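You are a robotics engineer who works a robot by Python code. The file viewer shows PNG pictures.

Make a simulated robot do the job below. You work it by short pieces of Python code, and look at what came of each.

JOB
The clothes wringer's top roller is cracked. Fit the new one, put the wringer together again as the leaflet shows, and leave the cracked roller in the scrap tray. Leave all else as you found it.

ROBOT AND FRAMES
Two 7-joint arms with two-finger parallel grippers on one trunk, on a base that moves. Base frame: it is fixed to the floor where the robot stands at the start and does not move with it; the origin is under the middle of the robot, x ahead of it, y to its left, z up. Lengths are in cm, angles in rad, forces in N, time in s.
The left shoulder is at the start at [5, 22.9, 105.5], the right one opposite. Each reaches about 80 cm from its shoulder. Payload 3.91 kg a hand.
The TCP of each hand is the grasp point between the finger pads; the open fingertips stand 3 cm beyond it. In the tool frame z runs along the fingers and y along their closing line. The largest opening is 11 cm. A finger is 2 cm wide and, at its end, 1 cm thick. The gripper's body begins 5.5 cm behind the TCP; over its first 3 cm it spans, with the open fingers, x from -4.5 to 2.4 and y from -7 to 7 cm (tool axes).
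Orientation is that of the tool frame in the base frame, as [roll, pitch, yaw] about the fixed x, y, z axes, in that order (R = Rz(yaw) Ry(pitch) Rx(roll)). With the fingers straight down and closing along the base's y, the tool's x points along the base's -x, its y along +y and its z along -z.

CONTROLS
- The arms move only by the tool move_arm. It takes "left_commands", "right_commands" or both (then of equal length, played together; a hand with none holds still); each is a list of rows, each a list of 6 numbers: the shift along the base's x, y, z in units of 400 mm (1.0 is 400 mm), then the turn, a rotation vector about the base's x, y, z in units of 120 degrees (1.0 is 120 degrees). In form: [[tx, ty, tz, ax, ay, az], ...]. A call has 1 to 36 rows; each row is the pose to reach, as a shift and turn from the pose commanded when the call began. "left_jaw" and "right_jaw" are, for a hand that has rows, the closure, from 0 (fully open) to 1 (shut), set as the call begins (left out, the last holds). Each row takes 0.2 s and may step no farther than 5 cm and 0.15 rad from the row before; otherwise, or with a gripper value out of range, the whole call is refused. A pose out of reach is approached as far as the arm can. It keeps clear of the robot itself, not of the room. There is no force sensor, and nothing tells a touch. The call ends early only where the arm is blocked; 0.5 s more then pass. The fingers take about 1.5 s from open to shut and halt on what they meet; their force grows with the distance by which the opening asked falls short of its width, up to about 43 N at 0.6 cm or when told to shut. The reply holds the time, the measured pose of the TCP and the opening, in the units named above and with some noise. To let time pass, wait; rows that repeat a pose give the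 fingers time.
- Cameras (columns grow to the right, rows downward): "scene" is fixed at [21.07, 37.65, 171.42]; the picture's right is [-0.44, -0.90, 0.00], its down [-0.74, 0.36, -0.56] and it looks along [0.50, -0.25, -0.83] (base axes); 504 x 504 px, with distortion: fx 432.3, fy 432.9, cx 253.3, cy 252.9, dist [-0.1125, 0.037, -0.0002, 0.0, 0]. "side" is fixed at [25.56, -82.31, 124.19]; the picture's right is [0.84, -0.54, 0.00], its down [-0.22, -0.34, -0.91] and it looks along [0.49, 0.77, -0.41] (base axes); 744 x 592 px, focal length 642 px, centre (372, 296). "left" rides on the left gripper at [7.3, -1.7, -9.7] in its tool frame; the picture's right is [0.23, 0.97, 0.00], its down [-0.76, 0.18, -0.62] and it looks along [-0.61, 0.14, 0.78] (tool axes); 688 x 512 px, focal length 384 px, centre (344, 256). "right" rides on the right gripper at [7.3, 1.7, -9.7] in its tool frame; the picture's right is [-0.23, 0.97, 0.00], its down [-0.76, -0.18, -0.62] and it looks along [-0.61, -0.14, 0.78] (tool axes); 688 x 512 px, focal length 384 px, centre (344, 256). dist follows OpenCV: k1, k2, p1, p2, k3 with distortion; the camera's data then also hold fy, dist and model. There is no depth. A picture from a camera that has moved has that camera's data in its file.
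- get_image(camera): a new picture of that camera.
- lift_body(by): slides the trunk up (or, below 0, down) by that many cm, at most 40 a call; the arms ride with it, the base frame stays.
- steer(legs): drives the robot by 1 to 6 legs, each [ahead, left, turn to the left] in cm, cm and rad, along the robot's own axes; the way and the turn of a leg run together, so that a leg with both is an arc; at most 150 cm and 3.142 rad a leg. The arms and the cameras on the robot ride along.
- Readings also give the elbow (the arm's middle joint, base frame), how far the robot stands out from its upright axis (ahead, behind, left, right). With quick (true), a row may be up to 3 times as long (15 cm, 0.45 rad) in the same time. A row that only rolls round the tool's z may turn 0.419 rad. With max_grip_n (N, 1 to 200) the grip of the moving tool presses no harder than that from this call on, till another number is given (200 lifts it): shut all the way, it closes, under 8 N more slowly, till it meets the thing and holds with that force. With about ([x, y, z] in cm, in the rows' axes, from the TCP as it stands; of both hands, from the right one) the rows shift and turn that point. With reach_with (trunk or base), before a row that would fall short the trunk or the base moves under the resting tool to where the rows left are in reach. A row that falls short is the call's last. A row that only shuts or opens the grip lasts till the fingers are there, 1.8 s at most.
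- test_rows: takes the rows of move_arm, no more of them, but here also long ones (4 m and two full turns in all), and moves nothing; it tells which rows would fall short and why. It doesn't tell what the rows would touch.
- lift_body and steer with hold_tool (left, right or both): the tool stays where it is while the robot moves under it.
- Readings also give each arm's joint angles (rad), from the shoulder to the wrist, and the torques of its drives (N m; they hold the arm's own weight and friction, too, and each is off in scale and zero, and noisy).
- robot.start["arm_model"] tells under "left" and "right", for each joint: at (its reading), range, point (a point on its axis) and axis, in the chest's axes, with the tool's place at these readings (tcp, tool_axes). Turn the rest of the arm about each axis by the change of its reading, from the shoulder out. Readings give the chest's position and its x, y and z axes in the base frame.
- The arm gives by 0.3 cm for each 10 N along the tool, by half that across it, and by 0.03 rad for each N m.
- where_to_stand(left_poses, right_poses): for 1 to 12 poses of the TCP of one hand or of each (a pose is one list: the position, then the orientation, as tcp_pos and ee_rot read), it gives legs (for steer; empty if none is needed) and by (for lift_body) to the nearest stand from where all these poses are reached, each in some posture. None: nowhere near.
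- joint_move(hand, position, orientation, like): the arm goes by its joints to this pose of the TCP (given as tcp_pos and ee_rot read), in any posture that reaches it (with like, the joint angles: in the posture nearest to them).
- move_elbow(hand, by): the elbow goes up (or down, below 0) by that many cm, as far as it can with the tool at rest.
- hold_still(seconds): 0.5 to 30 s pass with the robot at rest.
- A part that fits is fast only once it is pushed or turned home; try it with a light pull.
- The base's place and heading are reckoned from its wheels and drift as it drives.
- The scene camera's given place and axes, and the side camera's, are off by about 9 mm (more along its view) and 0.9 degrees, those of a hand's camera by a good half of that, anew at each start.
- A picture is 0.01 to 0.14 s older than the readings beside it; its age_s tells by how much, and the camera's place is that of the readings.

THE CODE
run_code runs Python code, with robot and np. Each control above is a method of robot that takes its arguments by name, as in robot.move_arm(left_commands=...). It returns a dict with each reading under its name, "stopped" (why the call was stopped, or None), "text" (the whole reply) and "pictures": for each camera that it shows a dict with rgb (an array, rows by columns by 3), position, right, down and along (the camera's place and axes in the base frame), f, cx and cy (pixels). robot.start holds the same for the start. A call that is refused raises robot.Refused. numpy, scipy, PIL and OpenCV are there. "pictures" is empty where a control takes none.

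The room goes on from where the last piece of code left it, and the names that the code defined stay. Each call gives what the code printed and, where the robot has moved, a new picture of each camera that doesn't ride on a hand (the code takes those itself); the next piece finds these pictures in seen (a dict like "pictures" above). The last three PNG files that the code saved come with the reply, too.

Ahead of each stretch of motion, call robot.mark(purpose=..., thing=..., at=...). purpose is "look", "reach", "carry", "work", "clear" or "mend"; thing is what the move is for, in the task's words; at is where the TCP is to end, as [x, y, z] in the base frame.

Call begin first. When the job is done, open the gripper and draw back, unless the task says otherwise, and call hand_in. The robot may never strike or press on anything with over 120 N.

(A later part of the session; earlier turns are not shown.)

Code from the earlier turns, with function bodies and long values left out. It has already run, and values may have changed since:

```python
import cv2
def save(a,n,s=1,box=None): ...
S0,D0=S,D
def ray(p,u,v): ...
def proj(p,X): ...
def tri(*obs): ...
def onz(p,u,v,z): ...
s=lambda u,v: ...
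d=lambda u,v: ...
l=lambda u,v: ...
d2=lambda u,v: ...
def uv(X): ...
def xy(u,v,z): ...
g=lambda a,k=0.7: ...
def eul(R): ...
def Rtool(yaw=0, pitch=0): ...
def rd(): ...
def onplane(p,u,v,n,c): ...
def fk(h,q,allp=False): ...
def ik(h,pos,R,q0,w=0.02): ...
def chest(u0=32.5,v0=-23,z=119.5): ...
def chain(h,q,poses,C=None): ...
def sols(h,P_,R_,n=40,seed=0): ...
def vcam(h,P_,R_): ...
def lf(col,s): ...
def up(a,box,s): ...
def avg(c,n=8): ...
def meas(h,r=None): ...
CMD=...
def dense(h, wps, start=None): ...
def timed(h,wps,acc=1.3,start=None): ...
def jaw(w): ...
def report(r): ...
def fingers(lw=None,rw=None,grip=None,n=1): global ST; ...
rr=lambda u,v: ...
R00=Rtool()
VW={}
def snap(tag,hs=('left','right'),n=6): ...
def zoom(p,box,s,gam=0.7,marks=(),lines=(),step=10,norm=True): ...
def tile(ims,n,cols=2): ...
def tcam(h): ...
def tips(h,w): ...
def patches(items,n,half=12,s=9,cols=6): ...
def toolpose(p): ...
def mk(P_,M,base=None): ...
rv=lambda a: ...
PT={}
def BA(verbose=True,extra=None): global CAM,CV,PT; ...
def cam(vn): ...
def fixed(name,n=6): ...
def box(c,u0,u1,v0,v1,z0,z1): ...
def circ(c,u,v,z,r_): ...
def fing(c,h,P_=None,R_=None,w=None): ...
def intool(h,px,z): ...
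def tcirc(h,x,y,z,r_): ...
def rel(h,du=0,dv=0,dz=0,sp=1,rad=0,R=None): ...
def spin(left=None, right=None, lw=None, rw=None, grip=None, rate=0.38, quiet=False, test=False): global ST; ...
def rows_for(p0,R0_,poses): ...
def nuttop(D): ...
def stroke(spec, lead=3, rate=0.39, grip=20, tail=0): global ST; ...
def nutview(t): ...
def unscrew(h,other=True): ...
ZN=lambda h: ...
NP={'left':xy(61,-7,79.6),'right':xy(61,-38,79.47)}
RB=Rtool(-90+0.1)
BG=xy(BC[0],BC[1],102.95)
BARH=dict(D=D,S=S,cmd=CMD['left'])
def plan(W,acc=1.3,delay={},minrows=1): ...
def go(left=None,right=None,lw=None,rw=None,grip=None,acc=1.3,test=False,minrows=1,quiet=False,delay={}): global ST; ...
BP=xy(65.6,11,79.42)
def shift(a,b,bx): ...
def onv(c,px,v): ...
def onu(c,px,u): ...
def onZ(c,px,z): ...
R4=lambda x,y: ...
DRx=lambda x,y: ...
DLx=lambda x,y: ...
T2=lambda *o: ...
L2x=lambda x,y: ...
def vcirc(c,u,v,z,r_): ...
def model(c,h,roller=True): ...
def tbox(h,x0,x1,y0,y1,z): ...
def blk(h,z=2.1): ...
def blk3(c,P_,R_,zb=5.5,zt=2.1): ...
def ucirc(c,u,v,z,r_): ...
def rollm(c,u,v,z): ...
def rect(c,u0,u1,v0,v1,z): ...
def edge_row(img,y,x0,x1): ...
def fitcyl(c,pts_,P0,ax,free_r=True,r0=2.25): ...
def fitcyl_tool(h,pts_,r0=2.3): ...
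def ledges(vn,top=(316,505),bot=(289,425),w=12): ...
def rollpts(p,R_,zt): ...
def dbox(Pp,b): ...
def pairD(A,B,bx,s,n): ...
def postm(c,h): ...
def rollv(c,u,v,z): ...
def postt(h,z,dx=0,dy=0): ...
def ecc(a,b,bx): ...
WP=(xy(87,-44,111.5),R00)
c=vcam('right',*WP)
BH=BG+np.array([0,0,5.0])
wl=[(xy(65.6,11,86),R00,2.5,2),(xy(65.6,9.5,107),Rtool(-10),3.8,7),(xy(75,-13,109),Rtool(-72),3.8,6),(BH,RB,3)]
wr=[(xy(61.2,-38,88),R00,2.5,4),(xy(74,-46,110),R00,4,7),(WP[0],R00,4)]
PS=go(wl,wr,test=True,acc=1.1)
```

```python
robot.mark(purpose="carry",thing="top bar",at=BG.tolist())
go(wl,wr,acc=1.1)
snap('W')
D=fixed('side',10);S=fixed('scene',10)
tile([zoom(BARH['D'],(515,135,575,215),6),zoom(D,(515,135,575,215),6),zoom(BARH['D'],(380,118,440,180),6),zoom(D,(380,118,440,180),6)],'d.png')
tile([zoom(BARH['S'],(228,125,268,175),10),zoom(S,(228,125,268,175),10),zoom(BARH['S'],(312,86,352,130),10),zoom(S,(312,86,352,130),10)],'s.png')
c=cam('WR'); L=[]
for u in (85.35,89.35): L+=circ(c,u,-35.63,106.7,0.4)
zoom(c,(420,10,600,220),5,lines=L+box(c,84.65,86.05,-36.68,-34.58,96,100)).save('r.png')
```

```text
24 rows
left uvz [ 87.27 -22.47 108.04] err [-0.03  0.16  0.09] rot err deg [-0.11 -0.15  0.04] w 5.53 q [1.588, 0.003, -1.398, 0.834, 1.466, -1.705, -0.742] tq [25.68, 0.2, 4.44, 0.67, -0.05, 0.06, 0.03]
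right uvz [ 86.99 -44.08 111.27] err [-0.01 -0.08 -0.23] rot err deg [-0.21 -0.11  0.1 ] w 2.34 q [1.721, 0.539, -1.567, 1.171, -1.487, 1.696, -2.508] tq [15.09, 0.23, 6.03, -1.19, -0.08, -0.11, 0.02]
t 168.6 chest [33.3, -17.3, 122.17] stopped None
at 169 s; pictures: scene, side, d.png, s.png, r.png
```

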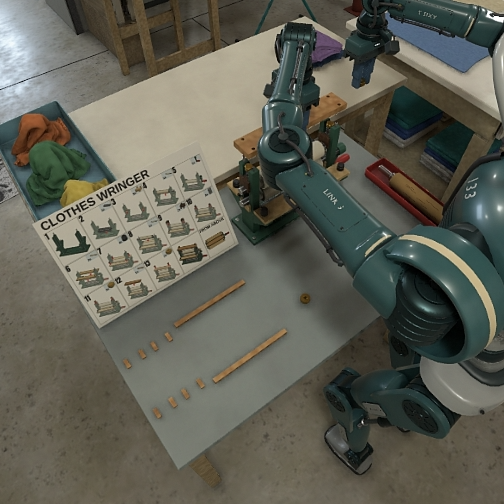

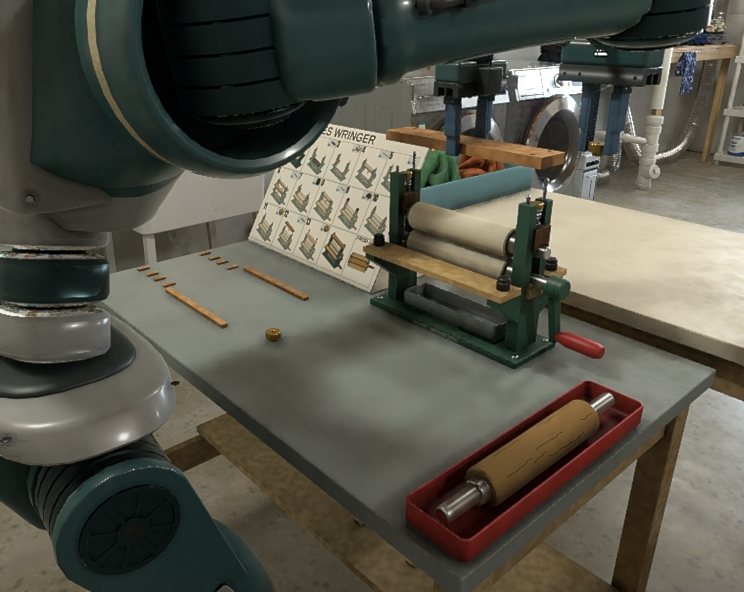

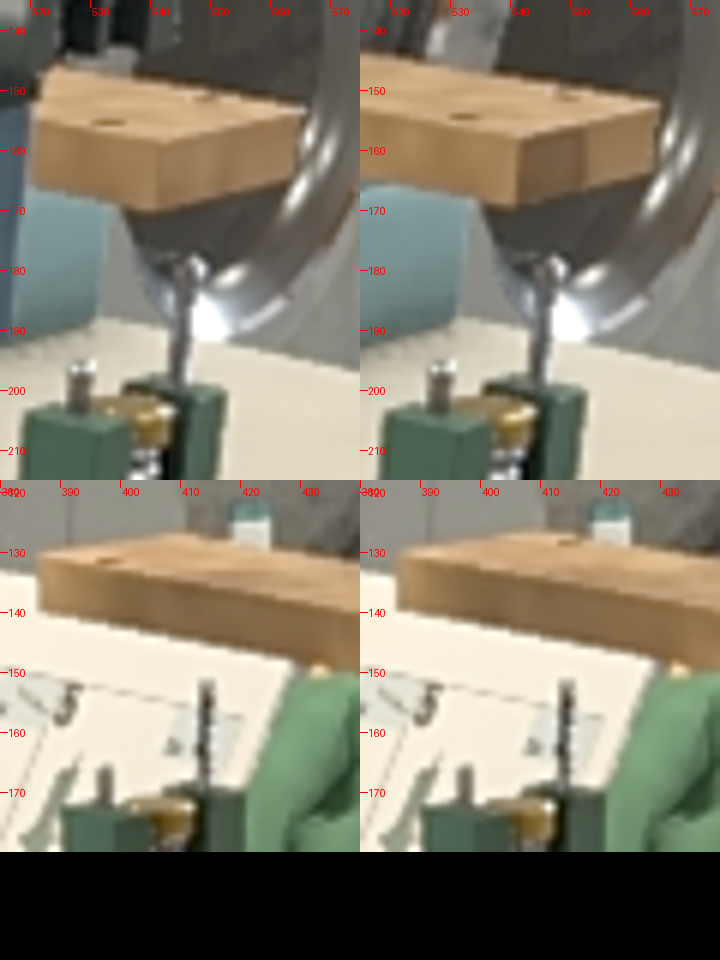

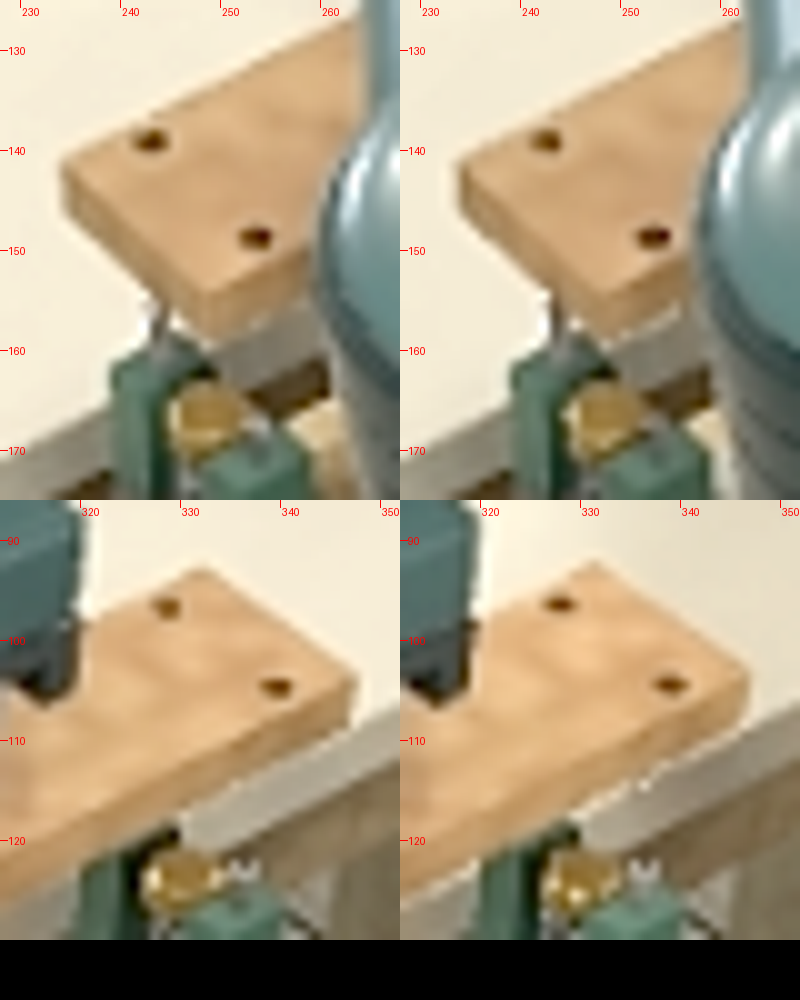

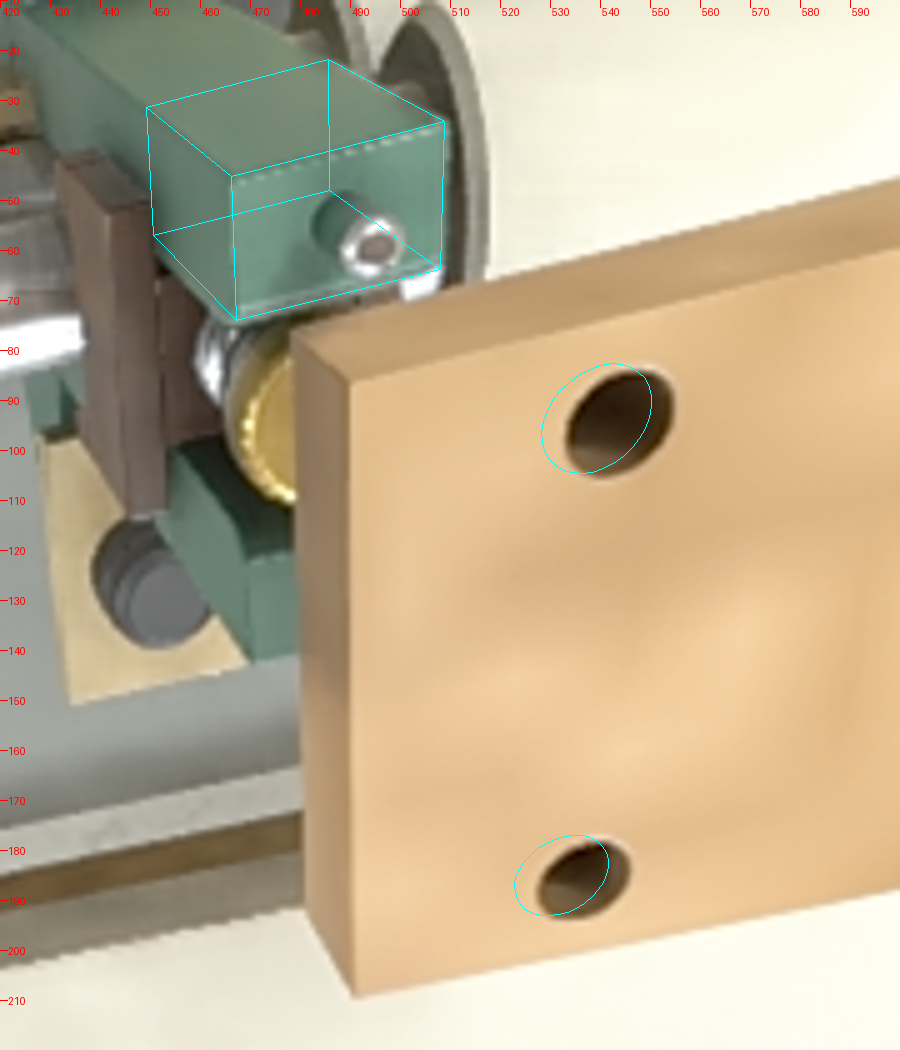

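```python
def darkblob(p,px,r=16,th=0.55):
    x0,y0=int(px[0])-r,int(px[1])-r; a=p['rgb'][y0:y0+2*r,x0:x0+2*r].astype(float).mean(2)
    bg=np.median(np.r_[a[0],a[-1],a[:,0],a[:,-1]]); m=(a<bg*0.72).astype(np.uint8)
    cs=max(cv2.findContours(m,cv2.RETR_EXTERNAL,cv2.CHAIN_APPROX_NONE)[0],key=len); (cx,cy),ax,an=cv2.fitEllipse(cs)
    return np.array([x0+cx+0.5,y0+cy+0.5])
def barcheck(vn,zg):
    c=cam(vn); hs=[darkblob(c,proj(c,xy(u,-35.6,zg))) for u in (85.35,89.35)]
    f=lambda z:np.linalg.norm(onZ(c,hs[0],z)-onZ(c,hs[1],z))
    for z in (zg-0.1,zg,zg+0.1): print(z,[onZ(c,q,z) for q in hs],'spacing %.3f'%f(z))
    return c
barcheck('WR',106.85); print('pin',onZ(c,(420+374/5,10+246/5),101.0))
go([rel('left',dv=-0.08,du=-0.03,dz=-1.65,sp=0.7)],acc=0.6)
snap('X')
c=barcheck('XR',105.1)
D=fixed('side',10);S=fixed('scene',10)
L=[]
for u in (85.35,89.35): L+=circ(c,u,-35.63,105.1,0.4)
zoom(c,(420,10,600,220),4.5,lines=L+box(c,84.65,86.05,-36.68,-34.58,96,100)).save('r.png')
zt=105.1
tile([zoom(D,(515,145,575,215),9,lines=box(D,84.53,90.11,-37.58,-7.68,zt-1.6,zt)),zoom(D,(380,128,440,198),9,lines=box(D,84.53,90.11,-37.58,-7.68,zt-1.6,zt))],'d.png')
L=[]
for k_ in ('holeL','holeR','nutL','nutR'): q=uv(PT[k_]); L+=circ(S,q[0],q[1],zt,0.45)
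tile([zoom(S,(228,130,268,175),12,lines=L),zoom(S,(312,90,352,135),12,lines=L)],'s.png')
```

```text
106.75 [array([ 85.4 , -35.47, 106.75]), array([ 89.41, -35.45, 106.75])] spacing 4.013
106.85 [array([ 85.36, -35.52, 106.85]), array([ 89.35, -35.49, 106.85])] spacing 3.986
106.94999999999999 [array([ 85.32, -35.56, 106.95]), array([ 89.28, -35.54, 106.95])] spacing 3.960
pin [ 85.36 -35.56 101.  ]
4 rows
left uvz [ 87.25 -22.54 106.26] err [-0.03  0.16 -0.04] rot err deg [-0.11 -0.15  0.04] w 5.53 q [1.555, 0.012, -1.405, 0.857, 1.449, -1.682, -0.728] tq [25.57, -0.56, 4.54, 0.63, -0.02, 0.04, -0.01]
right uvz [ 87.   -44.1  111.27] err [-0.   -0.1  -0.23] rot err deg [-0.21 -0.11  0.1 ] w 2.34 q [1.721, 0.539, -1.567, 1.171, -1.487, 1.696, -2.508] tq [14.65, -0.19, 6.34, -1.08, -0.13, -0.09, -0.01]
t 170.3 chest [33.31, -17.29, 122.17] stopped None
105.0 [array([ 85.26, -35.55, 105.  ]), array([ 89.26, -35.52, 105.  ])] spacing 3.998
105.1 [array([ 85.23, -35.58, 105.1 ]), array([ 89.2 , -35.56, 105.1 ])] spacing 3.974
105.19999999999999 [array([ 85.19, -35.62, 105.2 ]), array([ 89.14, -35.6 , 105.2 ])] spacing 3.951
at 170 s; pictures: scene, side, r.png, d.png, s.png
```

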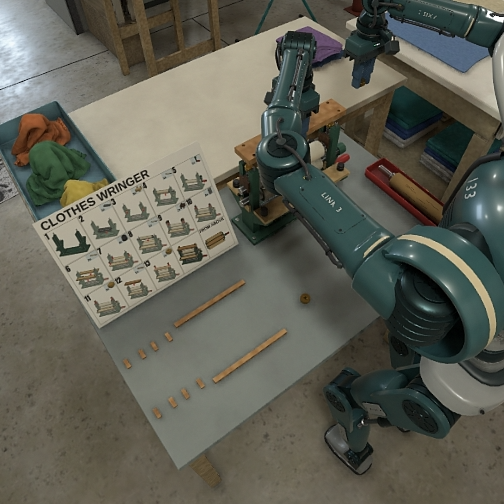

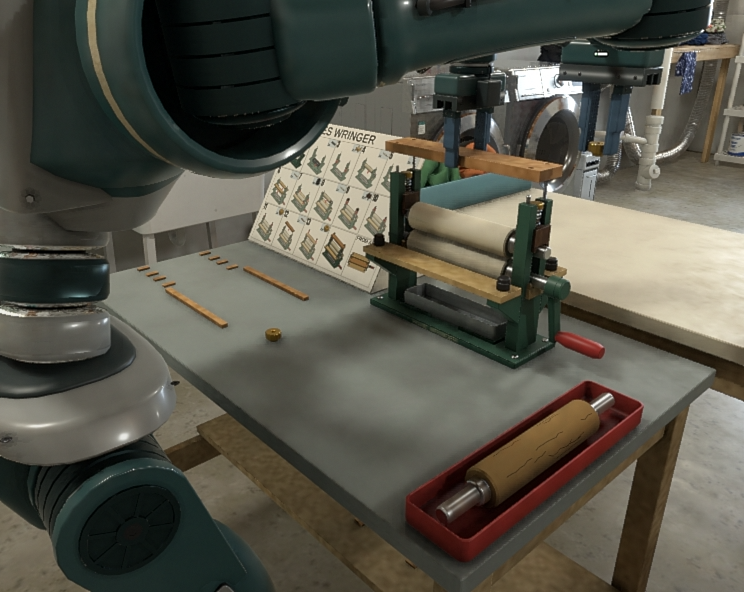

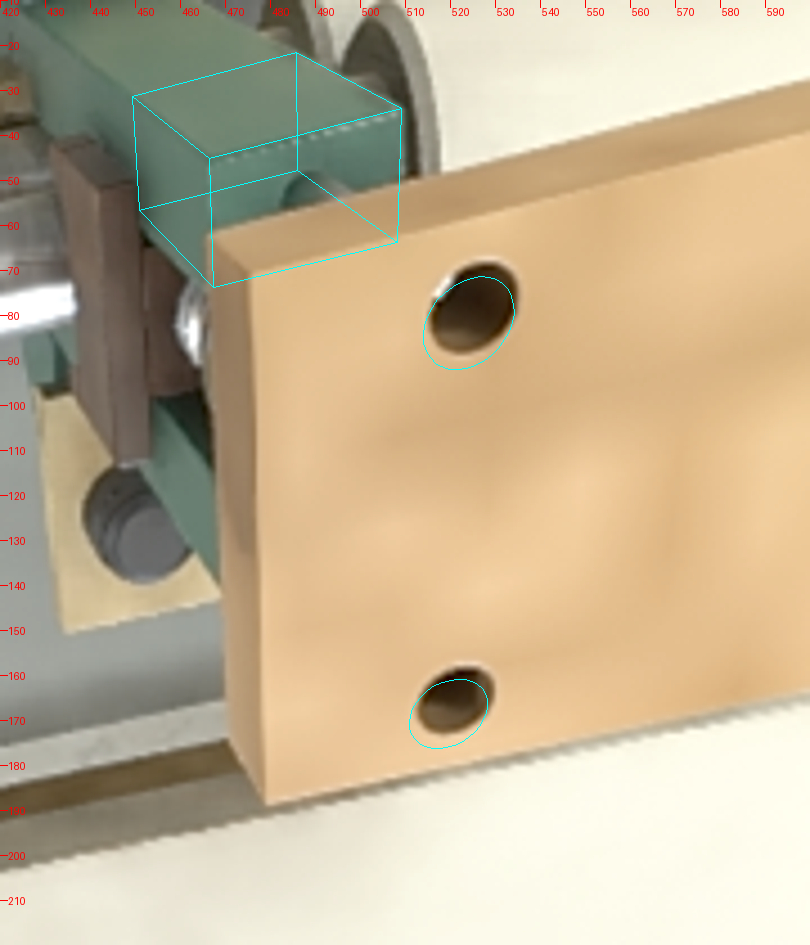

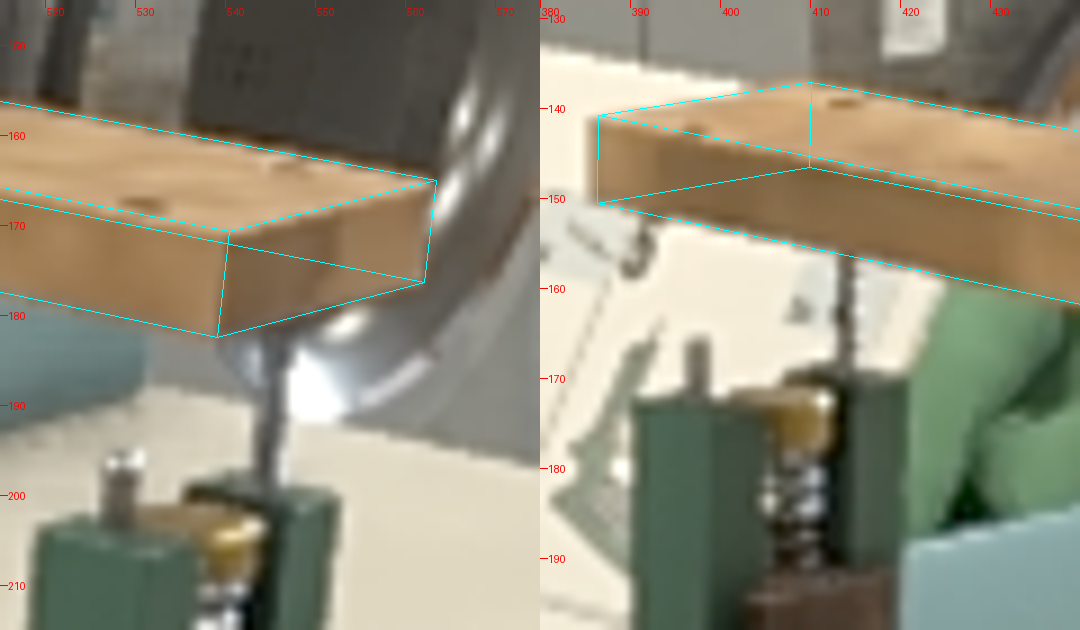

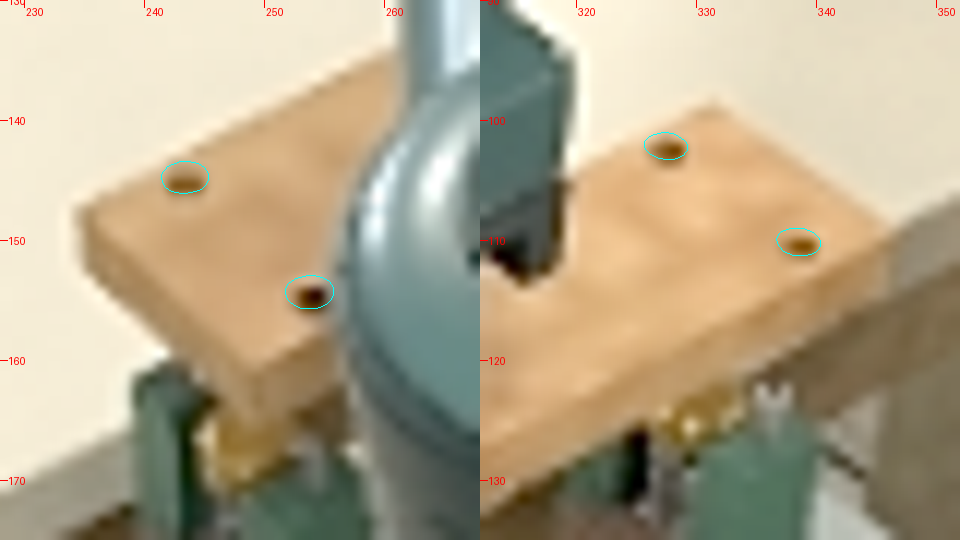

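```python
go([rel('left',du=0.11,dv=-0.02,dz=-0.2,sp=0.3,rad=0.05),rel('left',du=0.11,dv=-0.02,dz=-1.1,sp=0.4)],acc=0.5)
snap('Y')
c=barcheck('YR',104.0)
D=fixed('side',10)
zt=104.0
tile([zoom(D,(515,145,575,215),9,lines=box(D,84.53,90.11,-37.58,-7.68,zt-1.6,zt)),zoom(D,(380,128,440,198),9,lines=box(D,84.53,90.11,-37.58,-7.68,zt-1.6,zt))],'d.png')
```

```text
4 rows
left uvz [ 87.23 -22.66 105.26] err [-0.15  0.06  0.06] rot err deg [-0.11 -0.15  0.04] w 5.53 q [1.539, 0.005, -1.41, 0.845, 1.438, -1.667, -0.737] tq [24.84, 0.28, 4.24, 0.73, -0.04, 0.14, -0.01]
right uvz [ 87.   -44.09 111.27] err [-0.   -0.09 -0.23] rot err deg [-0.21 -0.11  0.1 ] w 2.34 q [1.721, 0.539, -1.567, 1.171, -1.487, 1.696, -2.508] tq [14.54, -0.04, 6.08, -1.29, -0.08, -0.01, -0.01]
t 171.4 chest [33.31, -17.29, 122.17] stopped None
103.9 [array([ 85.43, -35.6 , 103.9 ]), array([ 89.45, -35.58, 103.9 ])] spacing 4.027
104.0 [array([ 85.39, -35.63, 104.  ]), array([ 89.4 , -35.61, 104.  ])] spacing 4.005
104.1 [array([ 85.36, -35.67, 104.1 ]), array([ 89.34, -35.65, 104.1 ])] spacing 3.982
at 171 s; pictures: scene, side, d.png
```

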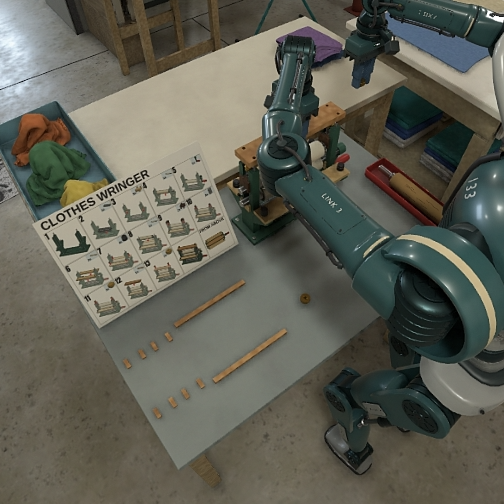

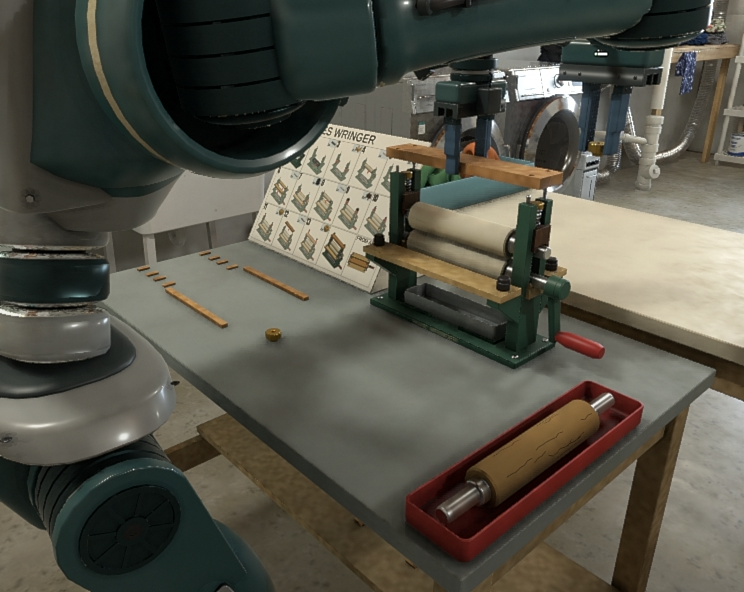

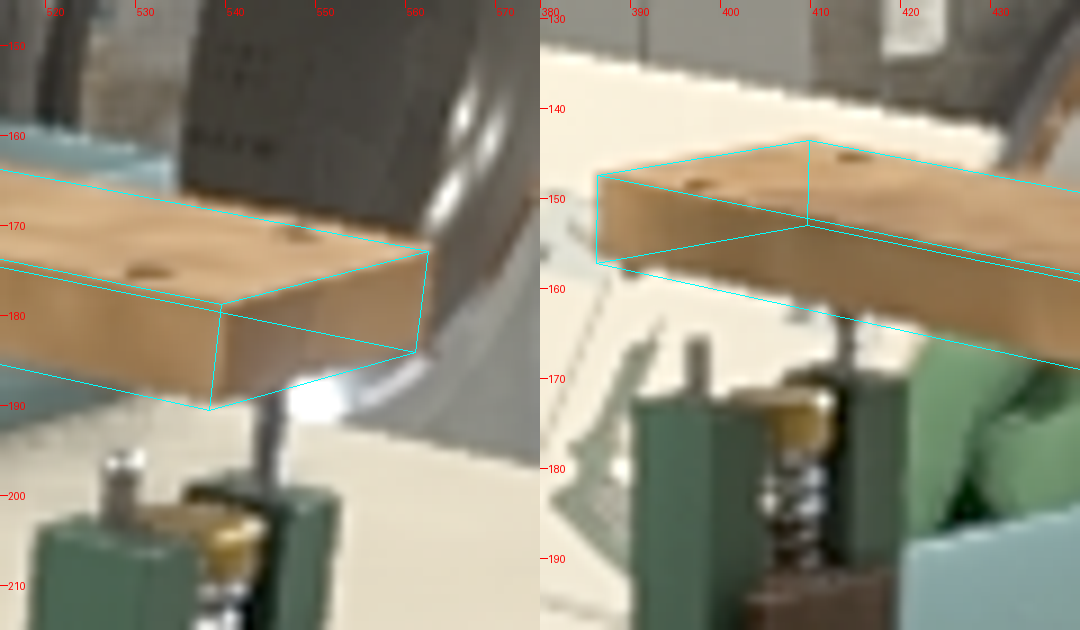

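```python
go([rel('left',du=-0.02,dv=0.04,dz=-2.52,sp=0.55)],acc=0.5)
snap('Z')
D=fixed('side',10)
tile([zoom(D0,(515,165,575,235),7),zoom(D,(515,165,575,235),7),zoom(D0,(380,140,440,205),7),zoom(D,(380,140,440,205),7)],'d.png')
zoom(VW['ZR'],(420,10,600,220),4.5).save('r.png')
```

```text
6 rows
left uvz [ 87.37 -22.8  102.76] err [ 0.01 -0.12  0.08] rot err deg [ 0.   -0.03  0.04] w 5.53 q [1.497, 0.003, -1.421, 0.841, 1.415, -1.632, -0.738] tq [23.66, -1.62, 4.68, 0.99, 0.13, 0.89, -0.01]
right uvz [ 86.98 -44.05 111.3 ] err [-0.02 -0.05 -0.2 ] rot err deg [-0.21 -0.11  0.1 ] w 2.34 q [1.721, 0.539, -1.567, 1.171, -1.487, 1.696, -2.508] tq [14.24, -0.26, 6.49, -1.35, -0.17, -0.03, -0.06]
t 172.8 chest [33.28, -17.26, 122.17] stopped None
at 173 s; pictures: scene, side, d.png, r.png
```

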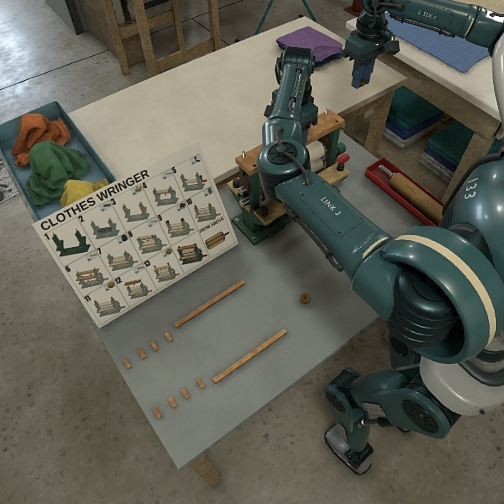

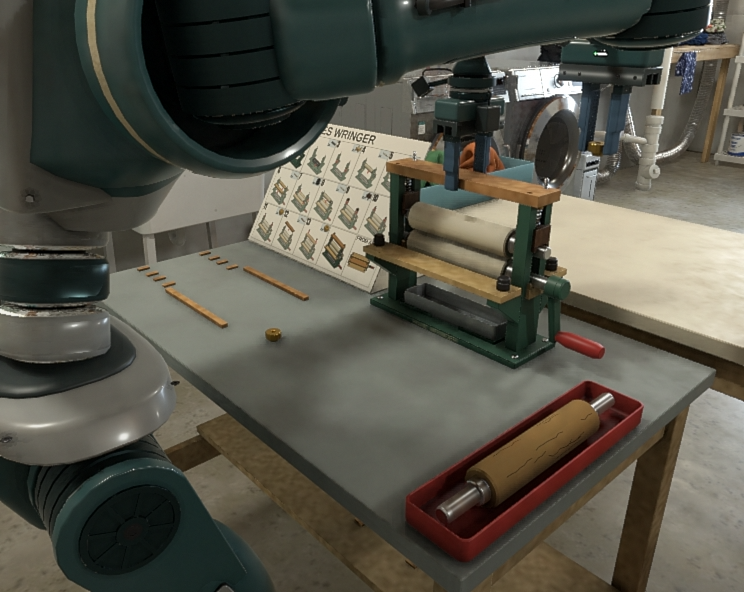

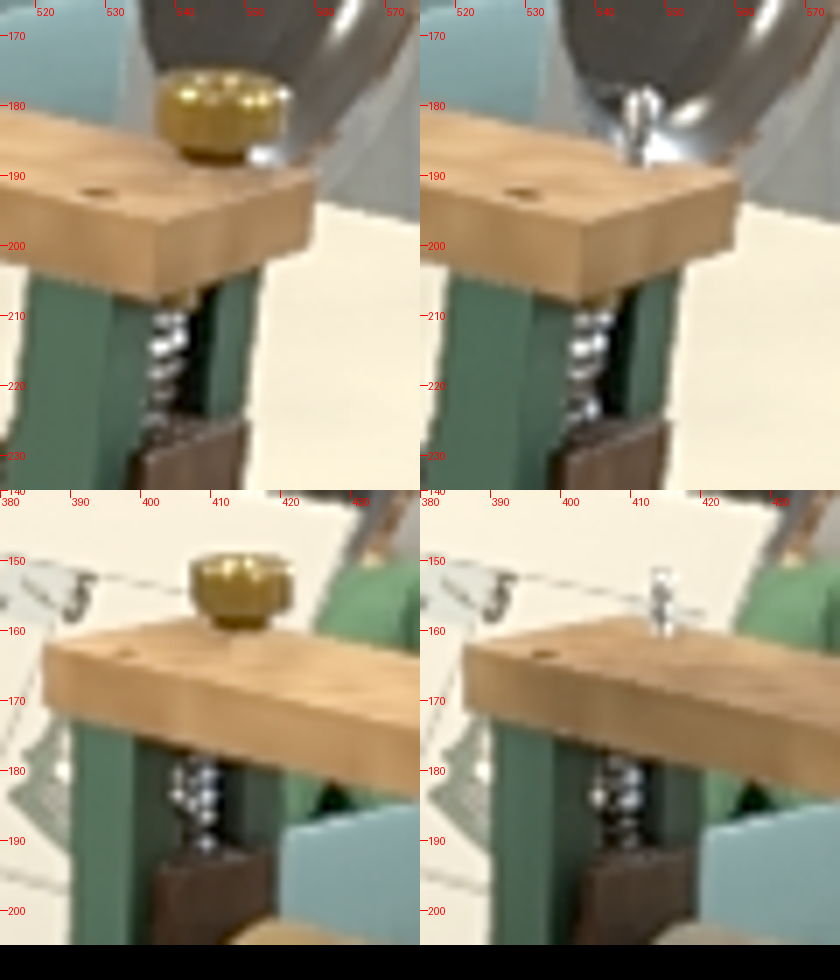

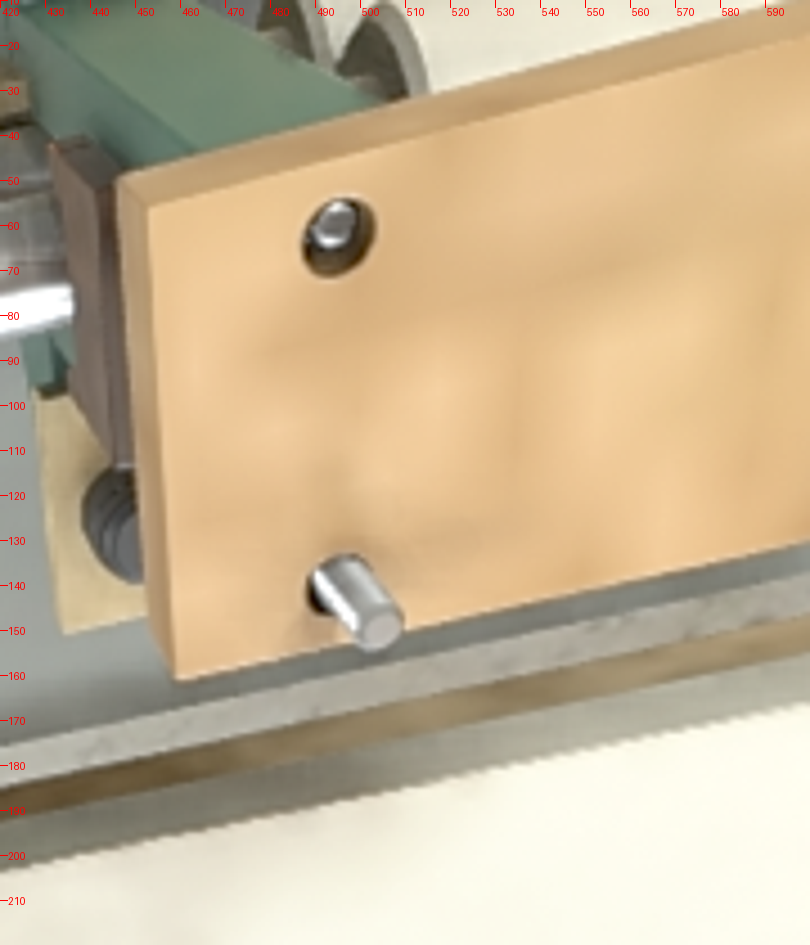

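```python
robot.mark(purpose="clear",thing="top bar",at=xy(87.3,-22.6,108.5).tolist())
fingers(lw=7.0)
STUD={'left':np.array([89.26,-9.70]),'right':np.array([89.33,-35.6])}
wl=[(xy(87.3,-22.65,109),RB,2.5,2.5),(xy(72,-14,107.5),Rtool(-55),4.2,7),(xy(61,-7,87),R00,4.2,3),(NP['left']+[0,0,1.5],R00,2.5),(NP['left']+[0,0,-0.12],R00,1)]
RRN=Rtool(14)
wr=[(xy(*STUD['right'],111),RRN,2,1.5),(xy(*STUD['right'],109.2),RRN,1)]
go(wl,wr,test=True,delay={'right':9})
robot.mark(purpose="reach",thing="left brass nut",at=NP['left'].tolist())
go(wl,wr,delay={'right':9})
snap('a1')
tile([zoom(VW['a1L'],(290,160,390,260),6,lines=tcirc('left',0,0,1.85,1.2)+tcirc('left',0,0,1.85,0.4)),zoom(VW['a1R'],(285,110,385,250),5,lines=tcirc('right',0,0,6.15,0.25)+tcirc('right',0,0,1.75,0.4))],'l.png')
```

```text
left uvz [ 87.47 -22.77 102.62] err [ 0.11 -0.08 -0.06] rot err deg [-0.11 -0.03  0.04] w 7.05 q [1.496, -0.002, -1.421, 0.834, 1.414, -1.628, -0.742] tq [24.32, -0.12, 4.08, 0.66, -0.02, -0.01, -0.01]
right uvz [ 86.98 -44.08 111.29] err [-0.02 -0.08 -0.21] rot err deg [-0.21 -0.11  0.1 ] w 2.34 q [1.721, 0.539, -1.567, 1.171, -1.487, 1.696, -2.508] tq [14.54, -0.41, 6.51, -1.35, -0.07, -0.04, 0.06]
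t 173.6 chest [33.29, -17.28, 122.17] stopped None
20 rows every row is in reach
20 rows
left uvz [61.14 -6.96 79.7 ] err [0.14 0.04 0.22] rot err deg [ 0.03  0.11 -0.01] w 7.05 q [0.871, 0.787, -1.607, 2.007, 0.883, -1.323, 1.319] tq [12.75, 1.61, 4.11, 3.51, -0.01, 0.1, -0.04]
right uvz [ 89.31 -35.75 109.19] err [-0.02 -0.15 -0.01] rot err deg [0.07 0.08 0.03] w 2.34 q [1.676, 0.288, -1.567, 0.958, -1.506, 1.656, -2.716] tq [15.26, 0.17, 5.97, -1.52, -0.16, -0.08, 0.03]
t 178.0 chest [33.3, -17.3, 122.21] stopped None
at 178 s; pictures: scene, side, l.png
```

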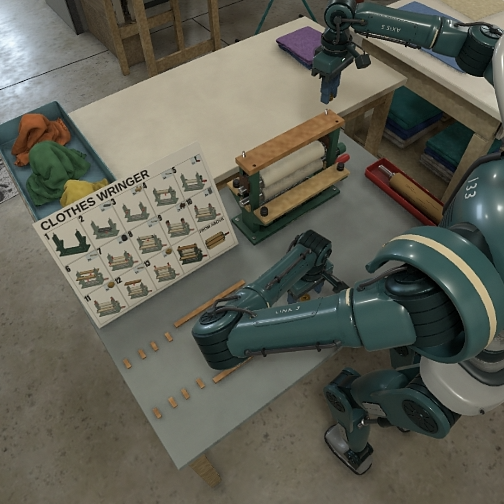

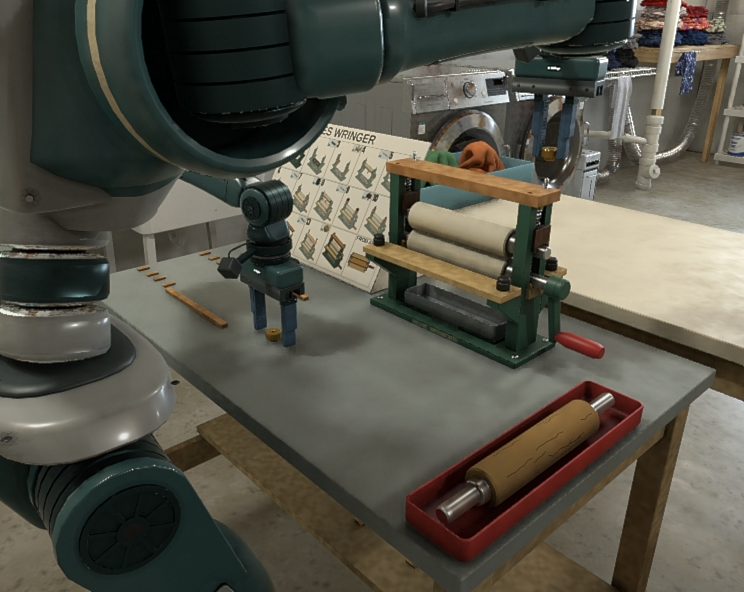

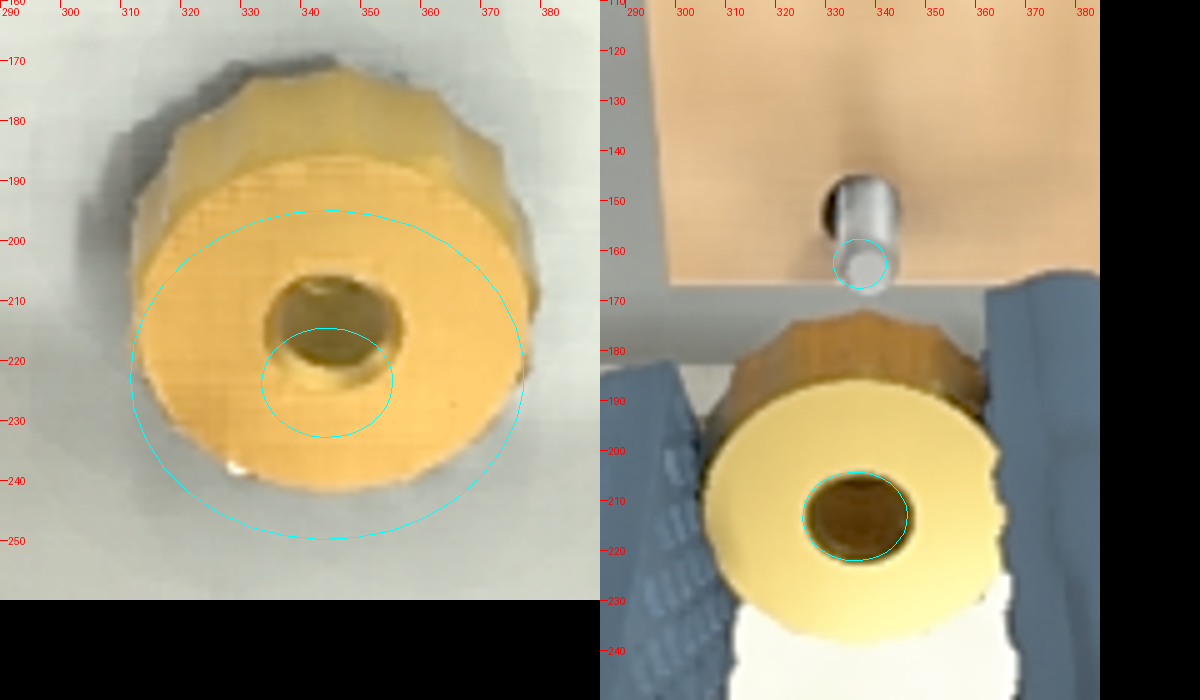

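```python
robot.mark(purpose="carry",thing="right brass nut",at=xy(*STUD['right'],105.3).tolist())
go([rel('left',du=-0.22,dv=0.02,dz=-0.08,sp=0.3)],[(xy(STUD['right'][0]+0.02,STUD['right'][1]+0.03,107),RRN,1),(xy(STUD['right'][0]+0.02,STUD['right'][1]+0.03,105.9),RRN,0.45)],lw=3.2,acc=0.7)
snap('a2')
D=fixed('side')
tile([zoom(VW['a2L'],(290,160,390,260),6,lines=tcirc('left',0,0,1.85,1.2)+tcirc('left',0,0,1.85,0.4)),zoom(VW['a2R'],(285,160,385,260),6,lines=tcirc('right',0,0,1.75,0.4)),zoom(D,(515,135,590,205),8)],'l.png')
```

```text
6 rows
left uvz [60.67 -6.87 79.49] err [-0.11  0.11  0.09] rot err deg [0.03 0.11 0.1 ] w 3.25 q [0.866, 0.791, -1.609, 2.014, 0.874, -1.323, 1.326] tq [12.44, 1.01, 4.02, 3.47, 0.02, 0.07, -0.03]
right uvz [ 89.4  -35.6  105.73] err [ 0.05 -0.03 -0.17] rot err deg [0.17 0.16 0.03] w 2.34 q [1.621, 0.295, -1.583, 0.972, -1.527, 1.604, -2.71] tq [15.34, 0.49, 5.3, -1.26, -0.6, -0.38, 0.13]
t 179.5 chest [33.27, -17.28, 122.21] stopped None
at 180 s; pictures: scene, side, l.png
```

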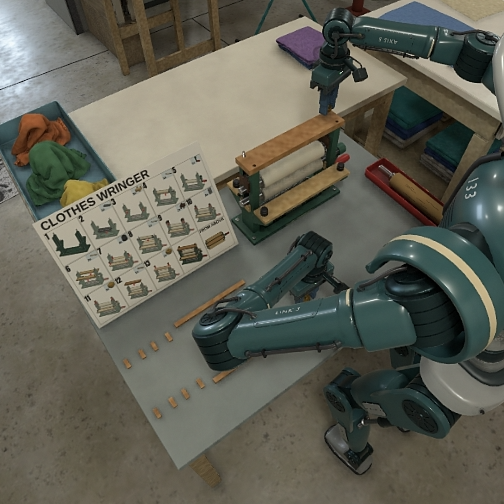

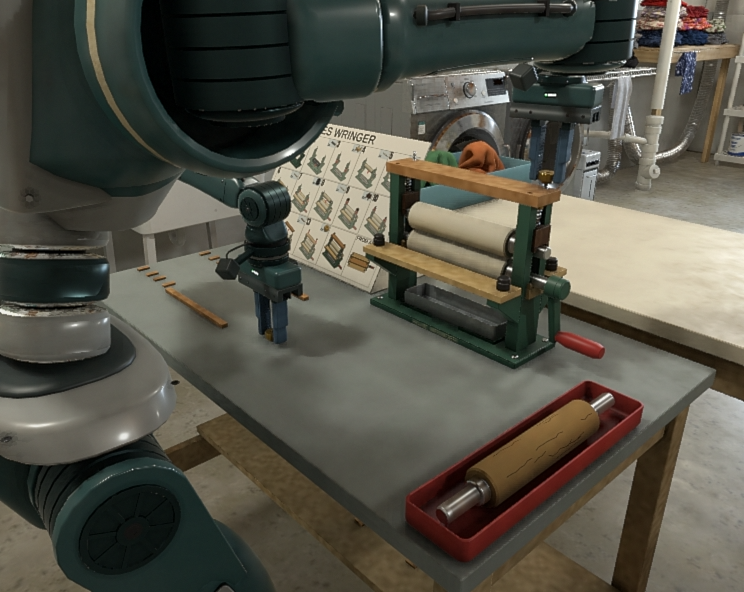

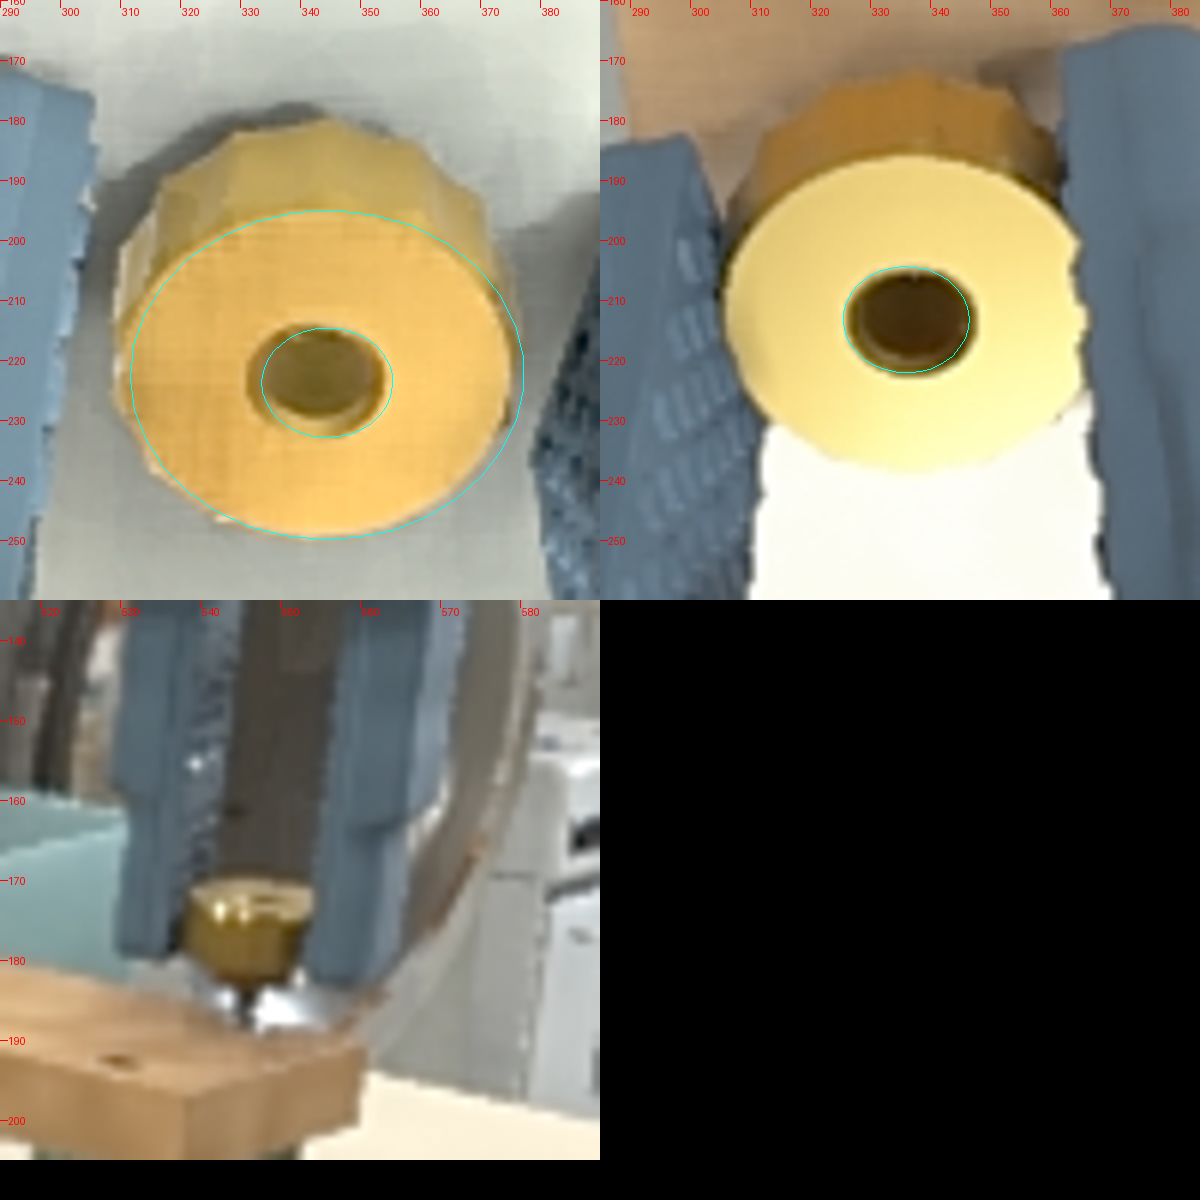

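```python
go([rel('left',dv=-0.06)],None,lw=0,grip=20,minrows=4,quiet=True)
snap('a3',('left',))
RLN=Rtool(118)
u,v,z=uv(CMD['left'][0])
wl=[(xy(u,v,87),Rtool(5),2.5,3),(xy(75,-8.5,109.5),Rtool(65),4.2,7),(xy(*STUD['left'],110.5),RLN,4,1),(xy(*STUD['left'],109.2),RLN,1)]
wr=[rel('right',dz=-0.48,sp=0.2)]
go(wl,wr,test=True)
robot.mark(purpose="carry",thing="left brass nut",at=xy(*STUD['left'],105.4).tolist())
go(wl,wr)
snap('a4')
D=fixed('side')
tile([zoom(VW['a4L'],(295,120,395,260),5,lines=tcirc('left',0,0,6.15,0.25)+tcirc('left',0,0,1.85,0.4)),zoom(VW['a4R'],(285,160,385,260),6,lines=tcirc('right',0,0,1.75,0.4)),zoom(D,(385,105,455,185),8),zoom(D,(515,135,590,205),8)],'l.png')
```

```text
22 rows every row is in reach
22 rows
left uvz [ 89.29  -9.61 109.02] err [ 0.03  0.09 -0.18] rot err deg [-0.03 -0.06 -0.15] w 2.36 q [1.552, 0.286, -1.285, 0.963, 1.393, -1.789, 2.714] tq [23.98, 0.32, 4.4, 1.08, -0.04, 0.18, -0.03]
right uvz [ 89.19 -35.72 105.52] err [-0.16 -0.15  0.1 ] rot err deg [ 0.01  0.12 -0.03] w 2.34 q [1.623, 0.295, -1.583, 0.974, -1.529, 1.606, -2.707] tq [14.19, -0.13, 5.33, -1.53, -0.3, -0.73, 0.09]
t 186.4 chest [33.18, -17.25, 122.03] stopped None
at 186 s; pictures: scene, side, l.png
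```

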